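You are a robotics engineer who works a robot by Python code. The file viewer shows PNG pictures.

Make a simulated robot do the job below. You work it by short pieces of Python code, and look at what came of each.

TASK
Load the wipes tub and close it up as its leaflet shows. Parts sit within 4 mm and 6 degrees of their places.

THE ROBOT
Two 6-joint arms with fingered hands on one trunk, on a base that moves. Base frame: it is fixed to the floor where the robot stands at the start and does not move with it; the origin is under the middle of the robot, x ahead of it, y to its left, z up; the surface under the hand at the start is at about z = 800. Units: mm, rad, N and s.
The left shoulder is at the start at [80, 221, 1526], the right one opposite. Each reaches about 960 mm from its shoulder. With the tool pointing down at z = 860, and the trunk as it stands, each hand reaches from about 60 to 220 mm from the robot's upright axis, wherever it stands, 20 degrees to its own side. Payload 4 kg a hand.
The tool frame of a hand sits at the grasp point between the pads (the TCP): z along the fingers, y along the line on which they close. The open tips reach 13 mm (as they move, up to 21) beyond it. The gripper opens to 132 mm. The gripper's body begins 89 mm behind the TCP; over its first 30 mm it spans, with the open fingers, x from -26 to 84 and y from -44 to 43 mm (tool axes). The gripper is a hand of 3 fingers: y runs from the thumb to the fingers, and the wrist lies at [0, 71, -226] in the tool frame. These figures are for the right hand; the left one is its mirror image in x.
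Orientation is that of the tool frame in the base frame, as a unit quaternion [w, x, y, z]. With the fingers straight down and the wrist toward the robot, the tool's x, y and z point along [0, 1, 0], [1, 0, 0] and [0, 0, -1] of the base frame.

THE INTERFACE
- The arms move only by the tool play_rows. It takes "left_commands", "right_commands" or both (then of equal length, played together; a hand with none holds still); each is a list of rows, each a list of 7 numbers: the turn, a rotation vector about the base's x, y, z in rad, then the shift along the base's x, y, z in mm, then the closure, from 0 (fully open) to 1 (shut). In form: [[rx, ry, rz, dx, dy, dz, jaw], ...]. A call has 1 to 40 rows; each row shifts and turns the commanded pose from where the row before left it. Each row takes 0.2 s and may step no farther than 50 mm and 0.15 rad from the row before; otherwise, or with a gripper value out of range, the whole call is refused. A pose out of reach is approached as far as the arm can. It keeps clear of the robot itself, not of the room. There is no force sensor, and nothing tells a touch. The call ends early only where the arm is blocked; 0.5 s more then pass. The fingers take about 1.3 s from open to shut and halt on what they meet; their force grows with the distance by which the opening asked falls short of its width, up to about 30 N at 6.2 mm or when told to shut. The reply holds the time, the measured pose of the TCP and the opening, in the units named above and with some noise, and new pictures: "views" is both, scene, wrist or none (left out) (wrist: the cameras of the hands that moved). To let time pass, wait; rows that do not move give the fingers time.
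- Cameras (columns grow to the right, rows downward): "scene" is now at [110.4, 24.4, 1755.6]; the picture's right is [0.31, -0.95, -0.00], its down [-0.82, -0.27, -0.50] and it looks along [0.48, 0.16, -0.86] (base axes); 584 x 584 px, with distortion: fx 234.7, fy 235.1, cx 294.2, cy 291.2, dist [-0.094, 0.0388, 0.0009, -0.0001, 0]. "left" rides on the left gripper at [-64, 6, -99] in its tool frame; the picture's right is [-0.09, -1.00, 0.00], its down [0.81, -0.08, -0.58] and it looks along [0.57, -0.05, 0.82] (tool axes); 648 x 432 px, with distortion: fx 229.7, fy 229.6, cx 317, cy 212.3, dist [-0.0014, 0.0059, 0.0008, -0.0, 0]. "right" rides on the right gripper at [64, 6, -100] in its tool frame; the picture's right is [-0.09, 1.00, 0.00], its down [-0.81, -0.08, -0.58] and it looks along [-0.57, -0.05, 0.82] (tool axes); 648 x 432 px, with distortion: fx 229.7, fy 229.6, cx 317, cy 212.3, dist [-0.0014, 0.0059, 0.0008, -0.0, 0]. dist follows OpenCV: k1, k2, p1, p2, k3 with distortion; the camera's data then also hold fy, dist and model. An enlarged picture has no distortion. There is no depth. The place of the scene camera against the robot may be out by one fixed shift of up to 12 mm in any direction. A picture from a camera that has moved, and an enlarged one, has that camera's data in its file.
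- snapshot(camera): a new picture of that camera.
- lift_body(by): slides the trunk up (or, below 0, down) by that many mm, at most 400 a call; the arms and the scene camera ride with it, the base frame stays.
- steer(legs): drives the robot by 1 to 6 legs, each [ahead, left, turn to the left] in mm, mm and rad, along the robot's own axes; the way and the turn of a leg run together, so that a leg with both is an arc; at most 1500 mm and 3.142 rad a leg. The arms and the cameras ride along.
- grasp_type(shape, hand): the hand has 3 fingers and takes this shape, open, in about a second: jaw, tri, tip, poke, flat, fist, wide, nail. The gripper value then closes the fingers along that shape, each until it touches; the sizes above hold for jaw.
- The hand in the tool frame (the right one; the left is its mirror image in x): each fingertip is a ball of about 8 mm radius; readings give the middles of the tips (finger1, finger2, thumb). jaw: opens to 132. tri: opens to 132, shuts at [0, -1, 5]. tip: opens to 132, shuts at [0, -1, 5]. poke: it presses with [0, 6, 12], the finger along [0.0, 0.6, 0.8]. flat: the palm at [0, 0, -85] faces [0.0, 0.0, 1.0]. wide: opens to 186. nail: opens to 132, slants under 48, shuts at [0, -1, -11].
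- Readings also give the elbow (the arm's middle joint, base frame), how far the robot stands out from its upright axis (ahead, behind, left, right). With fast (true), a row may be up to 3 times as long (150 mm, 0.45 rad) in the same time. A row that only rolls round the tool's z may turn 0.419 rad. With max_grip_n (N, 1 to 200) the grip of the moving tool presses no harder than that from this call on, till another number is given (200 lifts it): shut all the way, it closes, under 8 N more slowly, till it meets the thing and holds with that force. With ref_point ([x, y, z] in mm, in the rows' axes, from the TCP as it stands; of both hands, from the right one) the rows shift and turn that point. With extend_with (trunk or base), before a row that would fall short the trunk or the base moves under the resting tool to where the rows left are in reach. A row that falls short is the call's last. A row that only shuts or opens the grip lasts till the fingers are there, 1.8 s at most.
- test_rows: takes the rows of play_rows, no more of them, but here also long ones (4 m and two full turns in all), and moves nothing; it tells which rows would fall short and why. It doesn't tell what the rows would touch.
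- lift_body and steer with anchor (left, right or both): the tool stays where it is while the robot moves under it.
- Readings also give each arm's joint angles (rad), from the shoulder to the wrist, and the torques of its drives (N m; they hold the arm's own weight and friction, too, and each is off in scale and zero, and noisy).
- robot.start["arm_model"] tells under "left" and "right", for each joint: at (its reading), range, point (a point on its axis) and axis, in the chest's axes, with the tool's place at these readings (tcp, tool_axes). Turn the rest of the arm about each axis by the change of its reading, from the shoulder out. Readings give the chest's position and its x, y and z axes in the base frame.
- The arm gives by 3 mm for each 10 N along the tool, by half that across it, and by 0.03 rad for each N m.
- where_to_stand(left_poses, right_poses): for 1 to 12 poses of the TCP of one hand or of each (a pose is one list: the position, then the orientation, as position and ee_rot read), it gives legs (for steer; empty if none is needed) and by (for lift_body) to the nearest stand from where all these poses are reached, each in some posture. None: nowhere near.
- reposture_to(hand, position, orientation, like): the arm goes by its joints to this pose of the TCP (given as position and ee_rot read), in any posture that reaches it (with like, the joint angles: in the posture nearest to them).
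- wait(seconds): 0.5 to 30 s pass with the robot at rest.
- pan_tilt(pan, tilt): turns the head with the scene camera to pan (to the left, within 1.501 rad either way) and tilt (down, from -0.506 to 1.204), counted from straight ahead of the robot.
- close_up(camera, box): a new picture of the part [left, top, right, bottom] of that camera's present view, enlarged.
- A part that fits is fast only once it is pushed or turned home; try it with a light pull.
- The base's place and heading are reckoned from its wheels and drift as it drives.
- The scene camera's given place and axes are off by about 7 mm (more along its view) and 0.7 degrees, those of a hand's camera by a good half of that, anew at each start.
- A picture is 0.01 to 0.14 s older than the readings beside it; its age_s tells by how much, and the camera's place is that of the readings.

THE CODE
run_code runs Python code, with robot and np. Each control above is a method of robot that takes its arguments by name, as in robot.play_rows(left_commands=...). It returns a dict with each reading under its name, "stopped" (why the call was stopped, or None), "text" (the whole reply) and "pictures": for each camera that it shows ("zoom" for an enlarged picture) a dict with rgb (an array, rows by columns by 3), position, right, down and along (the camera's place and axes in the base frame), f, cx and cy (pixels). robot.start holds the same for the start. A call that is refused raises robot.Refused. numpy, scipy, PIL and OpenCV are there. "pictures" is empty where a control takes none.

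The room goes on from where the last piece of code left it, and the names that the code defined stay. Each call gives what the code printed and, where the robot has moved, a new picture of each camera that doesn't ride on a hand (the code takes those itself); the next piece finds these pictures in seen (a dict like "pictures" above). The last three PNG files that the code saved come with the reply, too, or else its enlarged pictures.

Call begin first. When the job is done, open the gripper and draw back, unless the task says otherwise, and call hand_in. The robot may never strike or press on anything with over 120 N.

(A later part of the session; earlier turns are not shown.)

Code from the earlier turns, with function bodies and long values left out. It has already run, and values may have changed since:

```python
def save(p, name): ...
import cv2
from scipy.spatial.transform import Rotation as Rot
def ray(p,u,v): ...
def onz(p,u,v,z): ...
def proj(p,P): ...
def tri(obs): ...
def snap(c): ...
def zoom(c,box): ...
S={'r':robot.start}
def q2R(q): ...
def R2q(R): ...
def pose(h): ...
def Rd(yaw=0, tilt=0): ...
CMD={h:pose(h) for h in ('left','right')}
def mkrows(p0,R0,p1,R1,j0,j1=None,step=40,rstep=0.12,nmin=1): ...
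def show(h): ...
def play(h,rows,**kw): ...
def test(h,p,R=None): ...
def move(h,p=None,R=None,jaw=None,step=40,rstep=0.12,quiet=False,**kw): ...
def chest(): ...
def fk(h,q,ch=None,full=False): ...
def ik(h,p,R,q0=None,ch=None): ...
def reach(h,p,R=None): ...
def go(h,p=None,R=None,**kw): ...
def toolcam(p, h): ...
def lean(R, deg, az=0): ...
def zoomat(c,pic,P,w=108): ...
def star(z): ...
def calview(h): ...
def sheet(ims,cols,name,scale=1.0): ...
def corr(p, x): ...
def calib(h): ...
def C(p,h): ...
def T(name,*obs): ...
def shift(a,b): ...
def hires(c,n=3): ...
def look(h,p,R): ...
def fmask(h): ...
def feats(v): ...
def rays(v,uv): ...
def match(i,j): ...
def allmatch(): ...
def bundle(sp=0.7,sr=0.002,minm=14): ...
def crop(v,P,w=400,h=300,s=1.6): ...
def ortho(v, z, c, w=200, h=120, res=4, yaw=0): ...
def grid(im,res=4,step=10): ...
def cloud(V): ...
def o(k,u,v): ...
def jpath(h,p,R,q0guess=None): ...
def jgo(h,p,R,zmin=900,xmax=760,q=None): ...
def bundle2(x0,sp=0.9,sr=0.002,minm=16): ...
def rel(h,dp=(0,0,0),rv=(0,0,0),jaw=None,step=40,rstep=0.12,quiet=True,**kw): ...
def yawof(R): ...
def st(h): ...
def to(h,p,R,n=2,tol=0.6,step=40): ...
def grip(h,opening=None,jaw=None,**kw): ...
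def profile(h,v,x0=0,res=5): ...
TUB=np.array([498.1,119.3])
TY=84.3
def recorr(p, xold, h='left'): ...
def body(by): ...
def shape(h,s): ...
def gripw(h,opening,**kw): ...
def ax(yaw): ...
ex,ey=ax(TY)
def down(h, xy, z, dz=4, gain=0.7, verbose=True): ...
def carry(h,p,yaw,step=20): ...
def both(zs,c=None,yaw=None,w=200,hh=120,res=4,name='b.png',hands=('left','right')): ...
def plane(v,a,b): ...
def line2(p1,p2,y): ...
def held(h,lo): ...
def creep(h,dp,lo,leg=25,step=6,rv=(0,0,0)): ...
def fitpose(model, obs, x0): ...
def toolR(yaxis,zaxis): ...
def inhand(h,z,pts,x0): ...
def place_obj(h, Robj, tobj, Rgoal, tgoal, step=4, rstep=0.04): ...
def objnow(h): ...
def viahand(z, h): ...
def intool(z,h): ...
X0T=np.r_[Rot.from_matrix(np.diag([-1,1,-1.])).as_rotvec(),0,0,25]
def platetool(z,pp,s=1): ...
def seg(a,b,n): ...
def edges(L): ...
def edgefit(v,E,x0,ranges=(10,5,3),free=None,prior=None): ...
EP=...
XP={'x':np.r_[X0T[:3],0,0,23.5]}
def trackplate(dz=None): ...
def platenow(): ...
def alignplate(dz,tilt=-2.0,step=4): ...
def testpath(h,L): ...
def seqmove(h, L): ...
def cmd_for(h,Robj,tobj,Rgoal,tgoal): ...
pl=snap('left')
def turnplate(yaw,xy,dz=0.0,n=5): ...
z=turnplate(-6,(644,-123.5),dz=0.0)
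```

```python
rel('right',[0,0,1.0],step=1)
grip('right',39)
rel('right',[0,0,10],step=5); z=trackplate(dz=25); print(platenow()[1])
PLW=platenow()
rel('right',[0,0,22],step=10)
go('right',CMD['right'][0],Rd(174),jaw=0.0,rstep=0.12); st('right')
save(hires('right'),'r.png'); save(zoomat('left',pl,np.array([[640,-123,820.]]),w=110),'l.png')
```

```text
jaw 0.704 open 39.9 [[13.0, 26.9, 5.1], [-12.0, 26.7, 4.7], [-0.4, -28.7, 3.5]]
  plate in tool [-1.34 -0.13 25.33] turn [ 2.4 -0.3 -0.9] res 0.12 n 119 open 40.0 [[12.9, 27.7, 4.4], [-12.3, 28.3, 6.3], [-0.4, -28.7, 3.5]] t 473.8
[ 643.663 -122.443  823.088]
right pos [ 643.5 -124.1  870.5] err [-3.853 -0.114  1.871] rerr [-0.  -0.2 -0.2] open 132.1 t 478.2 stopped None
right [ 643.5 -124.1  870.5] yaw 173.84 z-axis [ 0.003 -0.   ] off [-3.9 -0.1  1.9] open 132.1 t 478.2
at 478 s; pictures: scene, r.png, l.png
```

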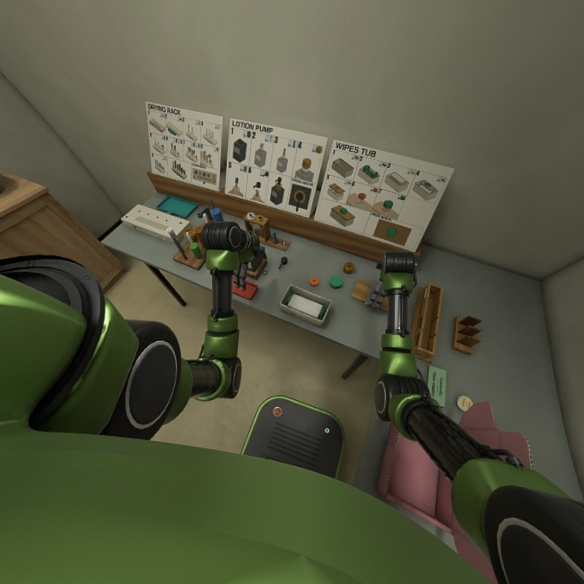

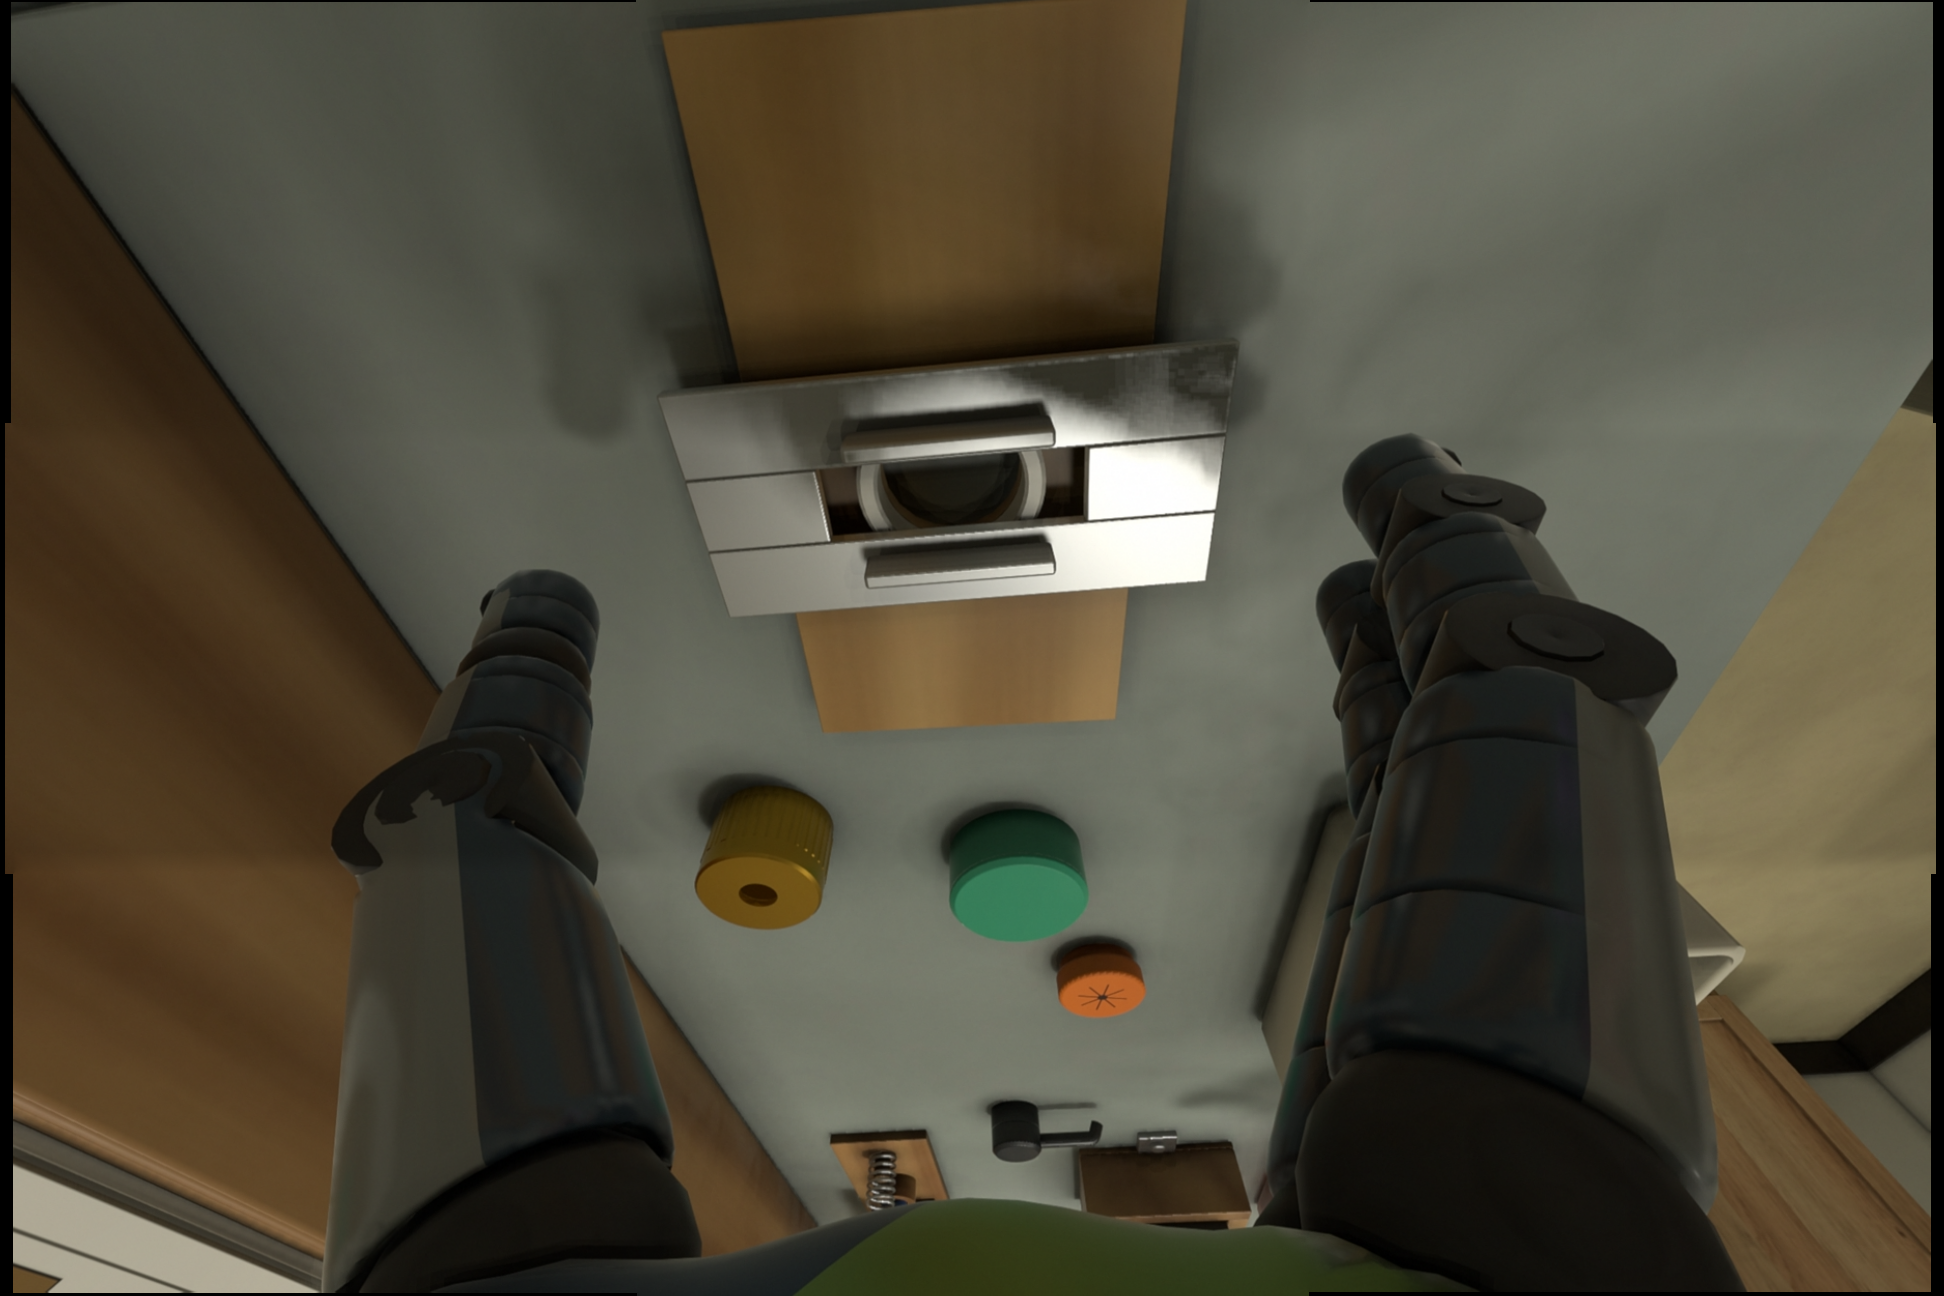

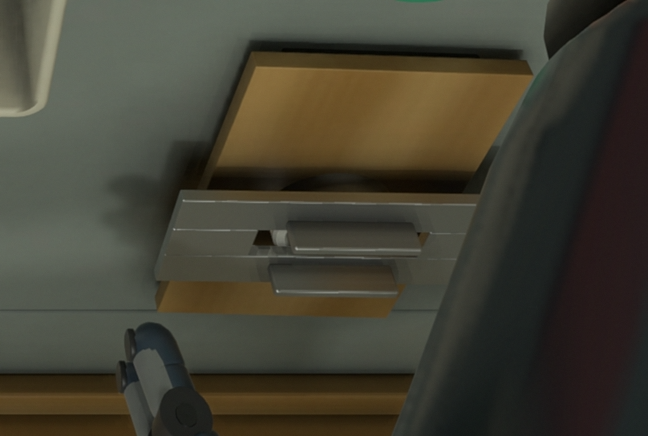

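```python
go('left',[480,372,975],Rd(170))
body(100)
pl=snap('left')
X0T_rib=X0T.copy()
p,R=pose('right'); Rt=R.inv()*PLW[0]; print(Rt.as_matrix().round(2))
X0T=np.r_[Rot.from_matrix(np.round(Rt.as_matrix())).as_rotvec(),0,0,0]
XP['x']=np.r_[Rt.as_rotvec(),R.inv().apply(PLW[1]-p)]
def trackplate(dz=None,box=(160,50,480,263)):
    z=zoom('right',box); x0=XP['x'].copy()
    if dz is not None: x0[5]=dz
    x,r,k=edgefit(intool(z,'right'),EP,x0); XP['x']=x
    e=np.degrees((Rot.from_rotvec(x[:3])*Rot.from_rotvec(X0T[:3]).inv()).as_rotvec())
    print('  plate in tool',x[3:].round(2),'turn',e.round(1),'res %.2f n %d'%(r,k),'open',S['r']['right_opening'],S['r']['right_fingertips'],'t',S['r']['clock'])
    im=z['rgb'].copy()
    for u in proj(intool(z,'right'),Rot.from_rotvec(x[:3]).apply(EP[0])+x[3:]): cv2.circle(im,(int(round(u[0])),int(round(u[1]))),1,(255,0,0),-1)
    z=dict(z); z['rgb']=im
    return z
z=trackplate(); save(z,'z.png'); print(platenow()[1])
```

```text
left pos [473.7 370.3 974.8] err [-6.3 -1.7 -0.2] rerr [-0.  -0.2  0. ] open 126.1 t 479.2 stopped None
None [3.4, 1.0, 1471.6]
left [473.3 372.  976. ] yaw 170.02 z-axis [0. 0.] off [-6.7  0.   1. ] open 126.1 t 481.3
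right [ 642.6 -122.6  869.7] yaw 173.84 z-axis [0. 0.] off [-4.8  1.4  1.1] open 132.1 t 481.3
[[-0.   -1.   -0.01]
 [-1.    0.    0.01]
 [-0.01  0.01 -1.  ]]
  plate in tool [-0.68 -1.04 46.84] turn [-0.3 -1.9 -0. ] res 0.07 n 144 open 132.1 [[12.3, 74.2, 6.2], [-12.5, 73.8, 5.7], [-0.1, -74.8, 4.5]] t 481.3
[ 643.706 -122.032  822.864]
at 481 s; pictures: scene, z.png
```

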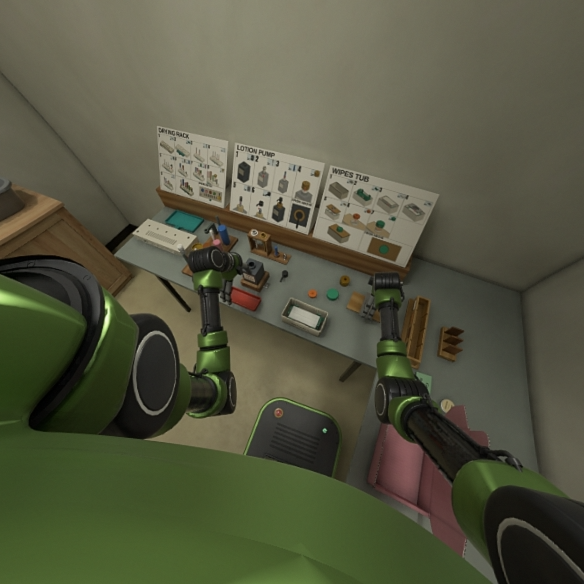

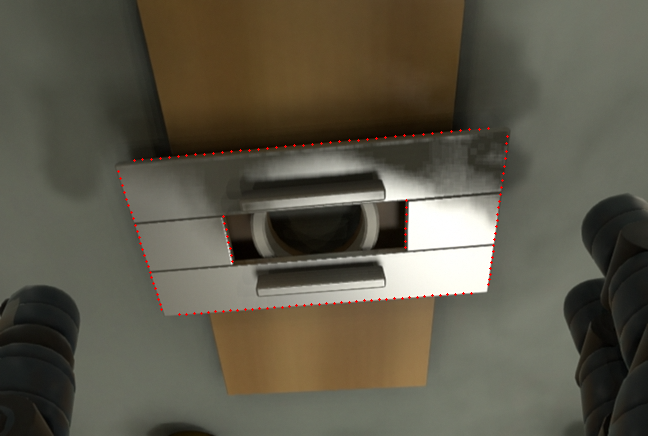

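```python
def centre_on_plate(dz,goal=(0,-0.4),yaw=True):
    p,R=pose('right'); e=(Rot.from_rotvec(XP['x'][:3])*Rot.from_rotvec(X0T[:3]).inv()).as_rotvec()
    d=np.r_[XP['x'][3]-goal[0],XP['x'][4]-goal[1],XP['x'][5]-dz]
    rel('right',R.apply(d),rv=R.apply([0,0,e[2]]) if (yaw and abs(e[2])>0.006) else (0,0,0),step=6)
    XP['x'][3:]=[goal[0],goal[1],dz]; st('right'); return trackplate(box=(110,60,530,340))
z=centre_on_plate(20); z=centre_on_plate(8); z=centre_on_plate(0)
save(z,'z.png'); save(zoomat('left',pl,np.array([[640,-123,820.]]),w=100),'l.png')
```

```text
right [ 644.8 -123.9  843. ] yaw 173.84 z-axis [0. 0.] off [-3.3 -0.5  1.2] open 132.1 t 482.7
  plate in tool [-0.22 -0.31 20.02] turn [-0.1 -1.6  0. ] res 0.33 n 144 open 132.1 [[12.3, 74.2, 6.2], [-12.5, 73.8, 5.7], [-0.1, -74.8, 4.5]] t 482.7
right [ 643.7 -124.2  831.4] yaw 173.84 z-axis [0. 0.] off [-4.3 -1.1  1.6] open 132.1 t 483.8
  plate in tool [ 0.15 -0.43  7.85] turn [-0.  -1.5  0.1] res 0.27 n 144 open 132.1 [[12.3, 74.2, 6.2], [-12.5, 73.8, 5.7], [-0.1, -74.8, 4.5]] t 483.8
right [ 643.7 -123.2  825.9] yaw 173.84 z-axis [0. 0.] off [-4.3  0.1  4. ] open 132.1 t 484.6
  plate in tool [ 0.72 -0.75  0.51] turn [ 0.2 -1.3  0.1] res 0.15 n 143 open 132.1 [[12.3, 74.2, 6.2], [-12.5, 73.8, 5.7], [-0.1, -74.8, 4.5]] t 484.6
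at 485 s; pictures: scene, z.png, l.png
```

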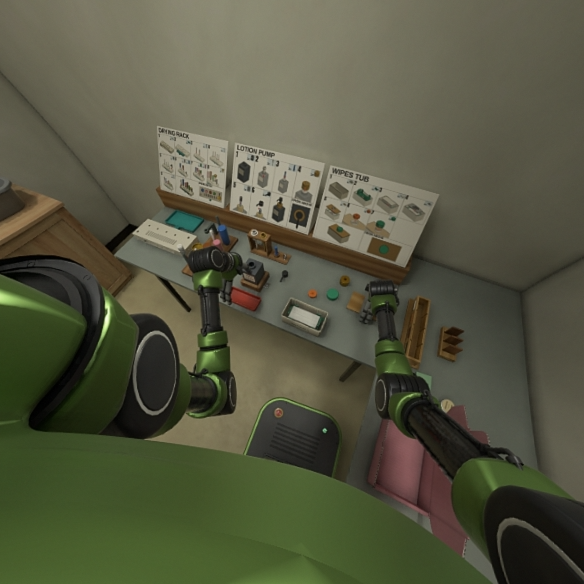

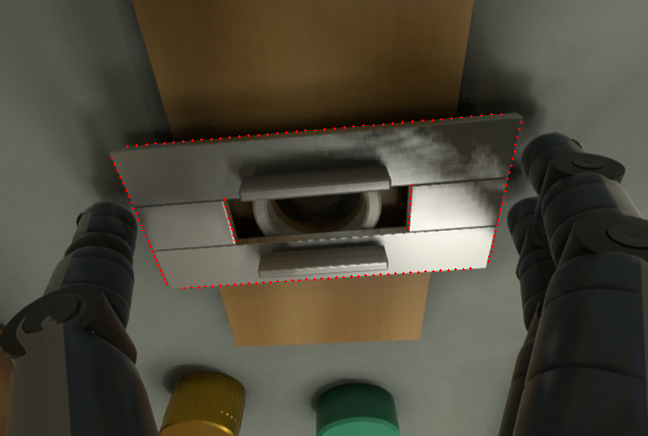

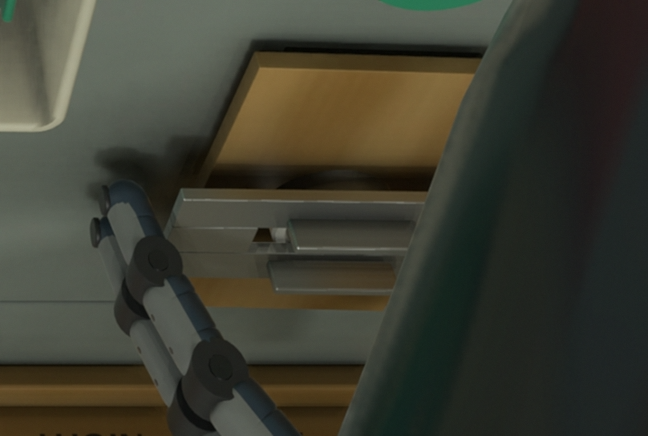

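```python
z=centre_on_plate(-2.0)
grip('right',jaw=1.0,max_grip_n=7)
st('right'); z=trackplate(box=(110,60,530,340))
save(z,'z.png'); save(zoomat('left',pl,np.array([[620,-123,830.]]),w=100),'l.png')
```

```text
right [ 643.7 -122.8  821. ] yaw 173.84 z-axis [0. 0.] off [-4.6  1.2  1.6] open 132.1 t 485.2
  plate in tool [ 0.29 -0.49 -1.95] turn [ 0.  -1.4  0.1] res 0.26 n 140 open 132.1 [[12.3, 74.2, 6.2], [-12.5, 73.8, 5.7], [-0.1, -74.8, 4.5]] t 485.2
jaw 1.000 open 118.2 [[11.9, 66.7, 5.0], [-11.4, 67.2, 6.1], [1.0, -67.9, 5.0]]
right [ 644.1 -123.2  821.1] yaw 173.84 z-axis [ 0.003 -0.   ] off [-4.2  0.8  1.7] open 118.2 t 486.4
  plate in tool [ 0.09  0.53 -2.48] turn [ 0.1 -1.3  0.1] res 0.03 n 136 open 118.2 [[11.9, 66.7, 5.0], [-11.4, 67.2, 6.1], [1.0, -67.9, 5.0]] t 486.4
at 486 s; pictures: scene, z.png, l.png
```

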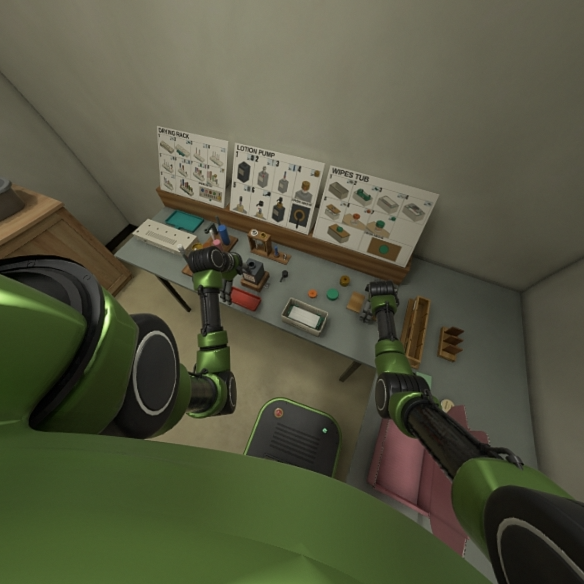

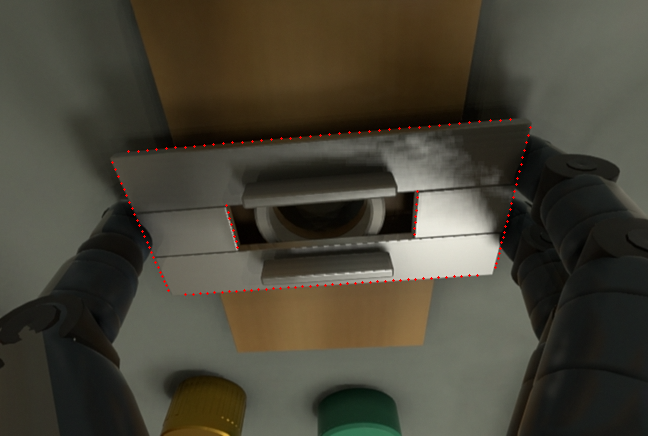

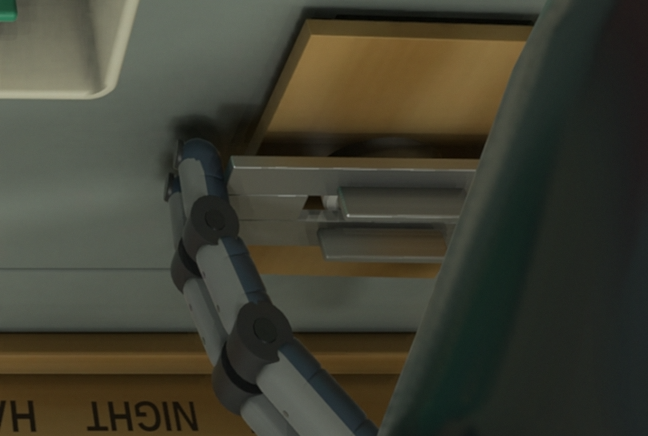

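```python
B=(110,60,530,340)
rel('right',[0,0,5],step=2.5); st('right'); z=trackplate(box=B); print(platenow()[1])
for i in range(3):
    held('right',112)
    p0,R0=CMD['right']
    seqmove('right',[(p0+[0,8,0],Rot.from_euler('z',-8,degrees=True)*R0,3),(p0+[0,-8,0],R0,4),(p0,R0,3)])
    z=trackplate(box=B)
st('right')
save(z,'z.png'); save(zoomat('left',pl,np.array([[620,-123,830.]]),w=100),'l.png')
```

```text
right [ 642.1 -124.3  825.3] yaw 173.84 z-axis [0. 0.] off [-6.2 -0.3  0.9] open 118.2 t 487.2
  plate in tool [ 0.1   0.62 -1.84] turn [-0.  -1.   0.1] res 0.08 n 134 open 118.2 [[11.6, 66.4, 5.1], [-11.4, 67.2, 6.1], [1.0, -67.9, 5.0]] t 487.2
[ 641.476 -124.331  827.142]
  plate in tool [ 0.09  0.62 -1.81] turn [-0.2 -1.   0. ] res 0.10 n 134 open 118.2 [[11.6, 66.4, 5.1], [-11.4, 67.2, 6.1], [1.0, -67.9, 5.0]] t 489.6
  plate in tool [ 0.06  0.22 -1.94] turn [ 0.  -1.5  0.1] res 0.07 n 135 open 116.1 [[11.3, 66.0, 5.9], [-11.2, 66.2, 5.6], [-0.1, -67.0, 3.6]] t 492.2
  plate in tool [ 0.07 -0.06 -2.31] turn [ 0.1 -2.1  0. ] res 0.06 n 134 open 115.7 [[11.9, 64.4, 5.9], [-12.5, 64.9, 5.4], [-0.1, -67.0, 3.6]] t 494.7
right [ 642.6 -124.3  825.5] yaw 173.84 z-axis [-0.004 -0.001] off [-5.7 -0.3  1.1] open 115.7 t 494.7
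at 495 s; pictures: scene, z.png, l.png
```

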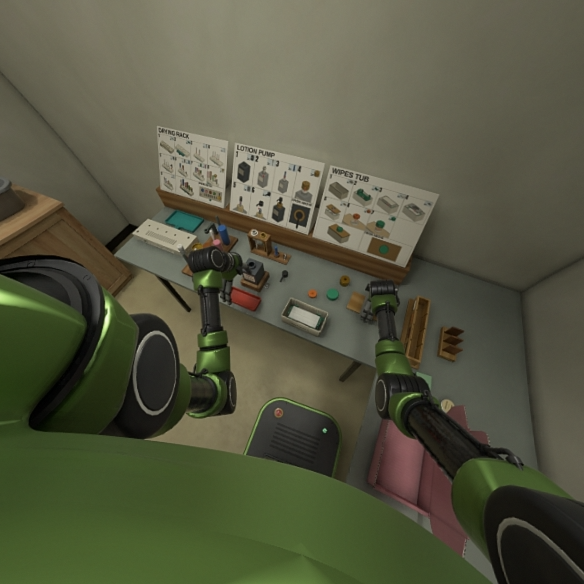

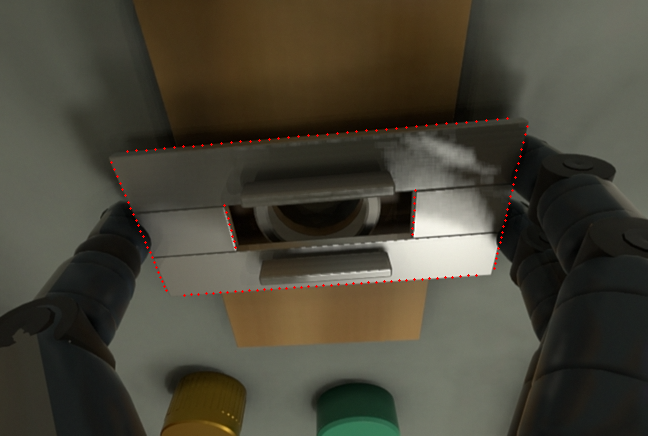

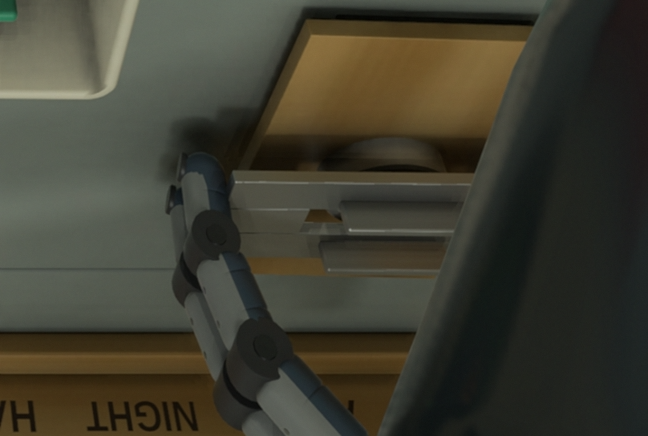

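```python
for i in range(2):
    held('right',110)
    p0,R0=CMD['right']
    seqmove('right',[(p0+[0,8,2],Rot.from_euler('z',-10,degrees=True)*R0,3),(p0+[0,-8,0],R0,4),(p0,R0,3)])
    z=trackplate(box=B)
save(z,'z.png')
V=both((862,849.5),hands=('left',))
testpath('right',[([647,-124,890],Rd(174)),([560,0,890],Rd(130)),([503,119,890],Rd(84.3)),([503,119,860],Rd(84.3))])
```

```text
plate in tool [ 0.1  -0.02 -2.43] turn [ 0.1 -1.1  0.1] res 0.12 n 130 open 115.0 [[12.1, 65.1, 5.5], [-12.3, 65.8, 5.1], [-0.1, -67.0, 3.6]] t 497.1
  plate in tool [ 0.07 -0.06 -2.37] turn [-0.1 -1.1  0.1] res 0.16 n 131 open 115.0 [[12.1, 65.1, 5.5], [-11.0, 65.3, 5.8], [-0.1, -67.0, 3.6]] t 499.6
every row is in reach
right fingertips at the last pose, as now bent (base frame): [[493.0, 186.0, 856.0], [516.0, 184.0, 855.0], [491.0, 53.0, 857.0]]
at 500 s; pictures: scene, z.png, b.png
```

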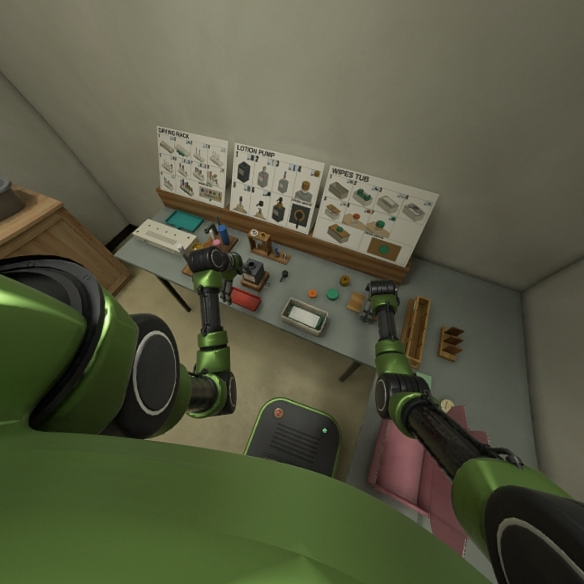

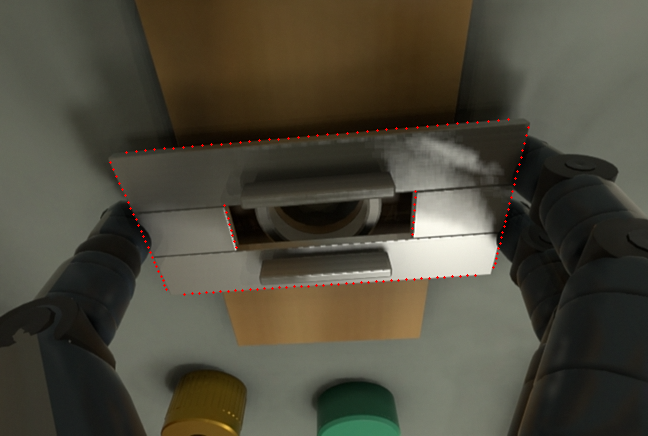

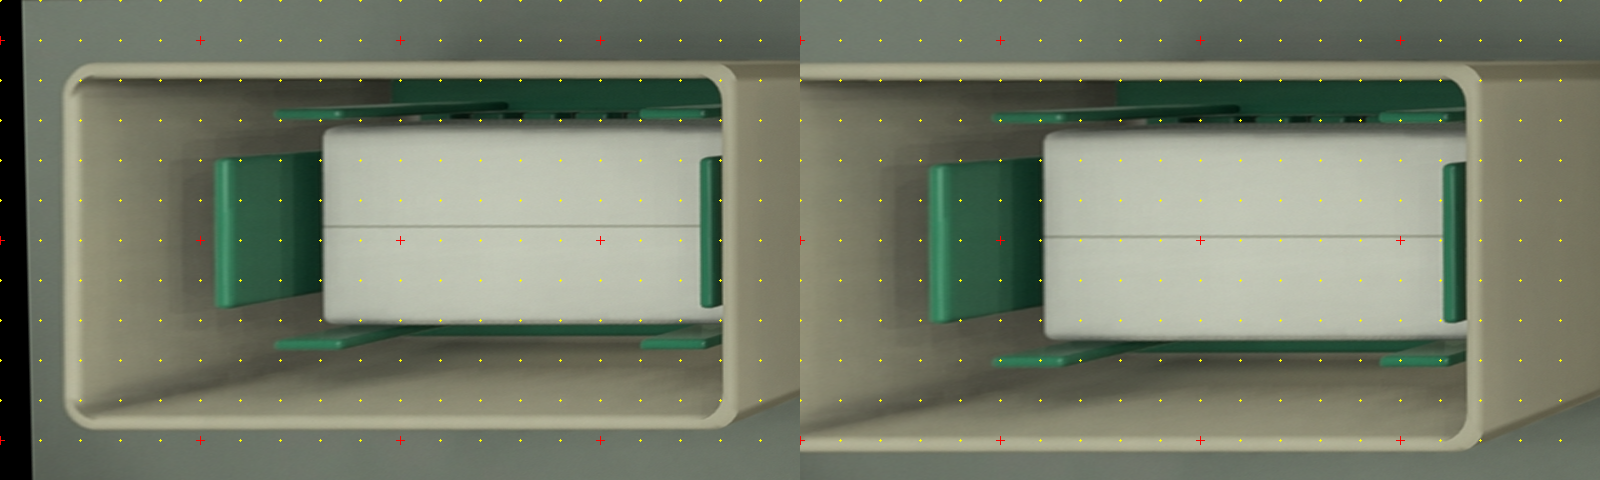

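```python
carry('right',[620,-90,845],155,step=10); held('right',110); trackplate(box=B); assert XP['x'][5]<1.5
carry('right',[580,-20,880],125,step=14); held('right',110); trackplate(box=B); assert XP['x'][5]<1.5
carry('right',[540,50,887],100,step=14); held('right',110); trackplate(box=B); assert XP['x'][5]<1.5
carry('right',[TUB[0],TUB[1],885],TY,step=14); held('right',110); z=trackplate(box=B)
save(z,'z.png'); save(hires('right'),'r.png'); save(zoomat('left',pl,np.array([[498,119,865.]]),w=200),'l.png')
```

```text
right [621.7 -89.7 846.1] yaw 155.00 z-axis [-0.002 -0.008] off [-4.3  0.   2.4] open 115.0 t 501.1
  plate in tool [ 0.   -0.15 -2.14] turn [-0.  -1.   0.1] res 0.26 n 127 open 115.0 [[12.1, 65.1, 5.5], [-11.0, 65.3, 5.8], [-0.1, -67.0, 3.6]] t 501.1
right [578.5 -17.1 881. ] yaw 125.02 z-axis [ 0.001 -0.008] off [-5.8  2.9  3.4] open 115.0 t 503.1
  plate in tool [-0.07 -0.32 -2.05] turn [-0.4 -1.3  0. ] res 0.35 n 130 open 115.0 [[12.1, 65.1, 5.5], [-11.0, 65.3, 5.8], [-0.1, -67.0, 3.6]] t 503.1
right [541.9  48.9 885.4] yaw 99.87 z-axis [ 0.    -0.002] off [-3.9  1.8  1.8] open 115.0 t 504.9
  plate in tool [-0.18 -0.65 -1.72] turn [-0.9 -1.4 -0.3] res 0.39 n 126 open 115.0 [[12.1, 65.1, 5.5], [-11.0, 65.3, 5.8], [-0.1, -67.0, 3.6]] t 504.9
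right [497.4 118.3 883.6] yaw 84.50 z-axis [-0.002 -0.004] off [-4.6  0.8  0.4] open 115.0 t 506.5
  plate in tool [-0.88  0.73 -1.25] turn [ 0.8 -0.9  1.2] res 0.47 n 126 open 115.0 [[12.1, 65.1, 5.5], [-11.0, 65.3, 5.8], [-0.1, -67.0, 3.6]] t 506.5
at 507 s; pictures: scene, z.png, r.png, l.png
```

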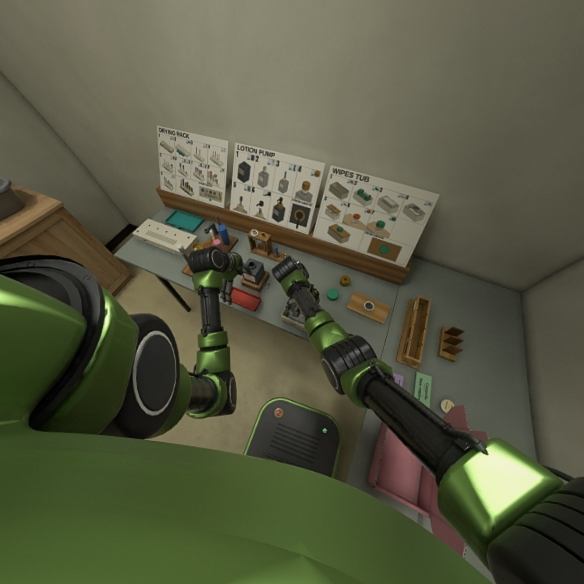

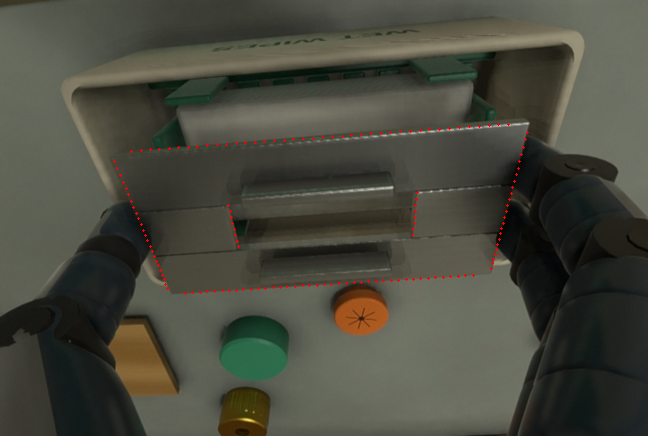

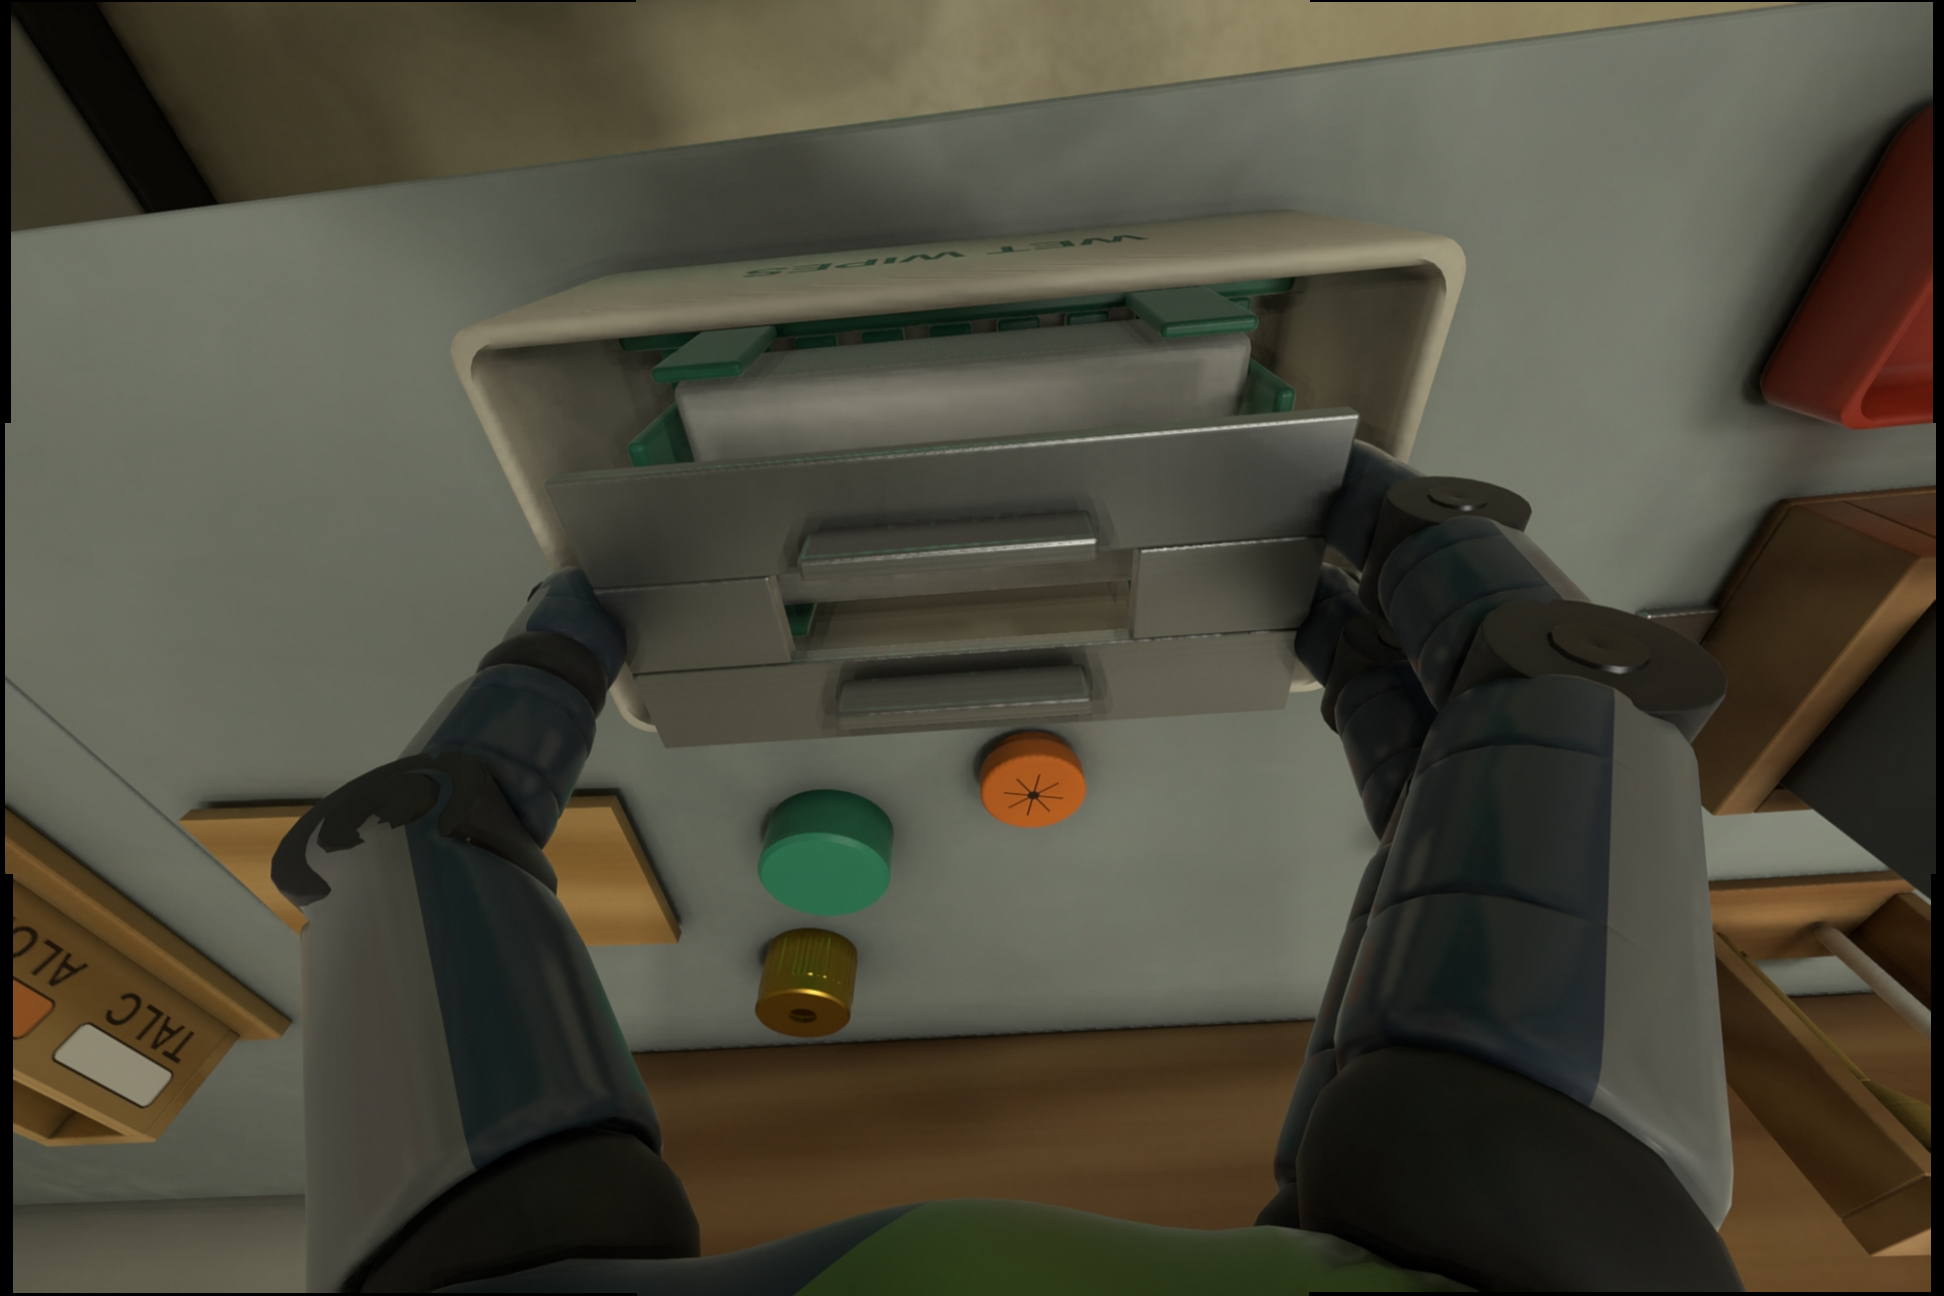

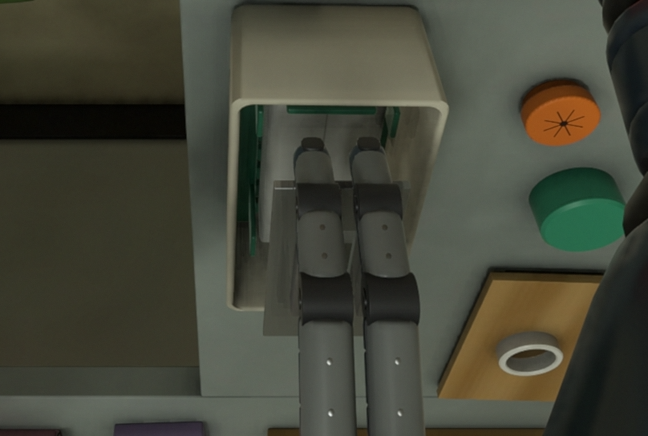

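```python
XP['x']=np.r_[X0T[:3],0.07,-0.06,-2.35]
down('right',TUB,870,dz=7)
def look(zt=(843,849.5)):
    p,R=pose('right'); zp=p[2]+2.35
    vr=viahand(hires('right'),'right'); vl=C(zoomat('left',pl,np.array([[498,119,860.]]),w=170),'left')
    sheet([grid(ortho(v,z_,TUB,180,110,3.5,TY),3.5) for v in (vr,vl) for z_ in (zp,862,zt[0])],3,'b.png')
    print('plate z',zp,'TCP along/across',((p[:2]-TUB[:2])@ex[:2]).round(2),((p[:2]-TUB[:2])@ey[:2]).round(2)); return vr,vl
vr,vl=look(); save(vl,'l.png'); save(vr,'r.png')
```

```text
right [497.6 120.1 876.6] yaw 84.50 z-axis [-0.004 -0.002] off [-4.9  1.9  0.4] open 115.0 t 507.5
right [498.1 118.6 870.7] yaw 84.50 z-axis [-0.004 -0.002] off [-4.7  1.   1.1] open 115.0 t 508.5
right [498.4 118.7 870.2] yaw 84.50 z-axis [-0.004 -0.002] off [-4.4  0.6  1.3] open 115.0 t 508.9
plate z 872.5500000000001 TCP along/across -0.57 -0.36
at 509 s; pictures: scene, b.png, l.png, r.png
```

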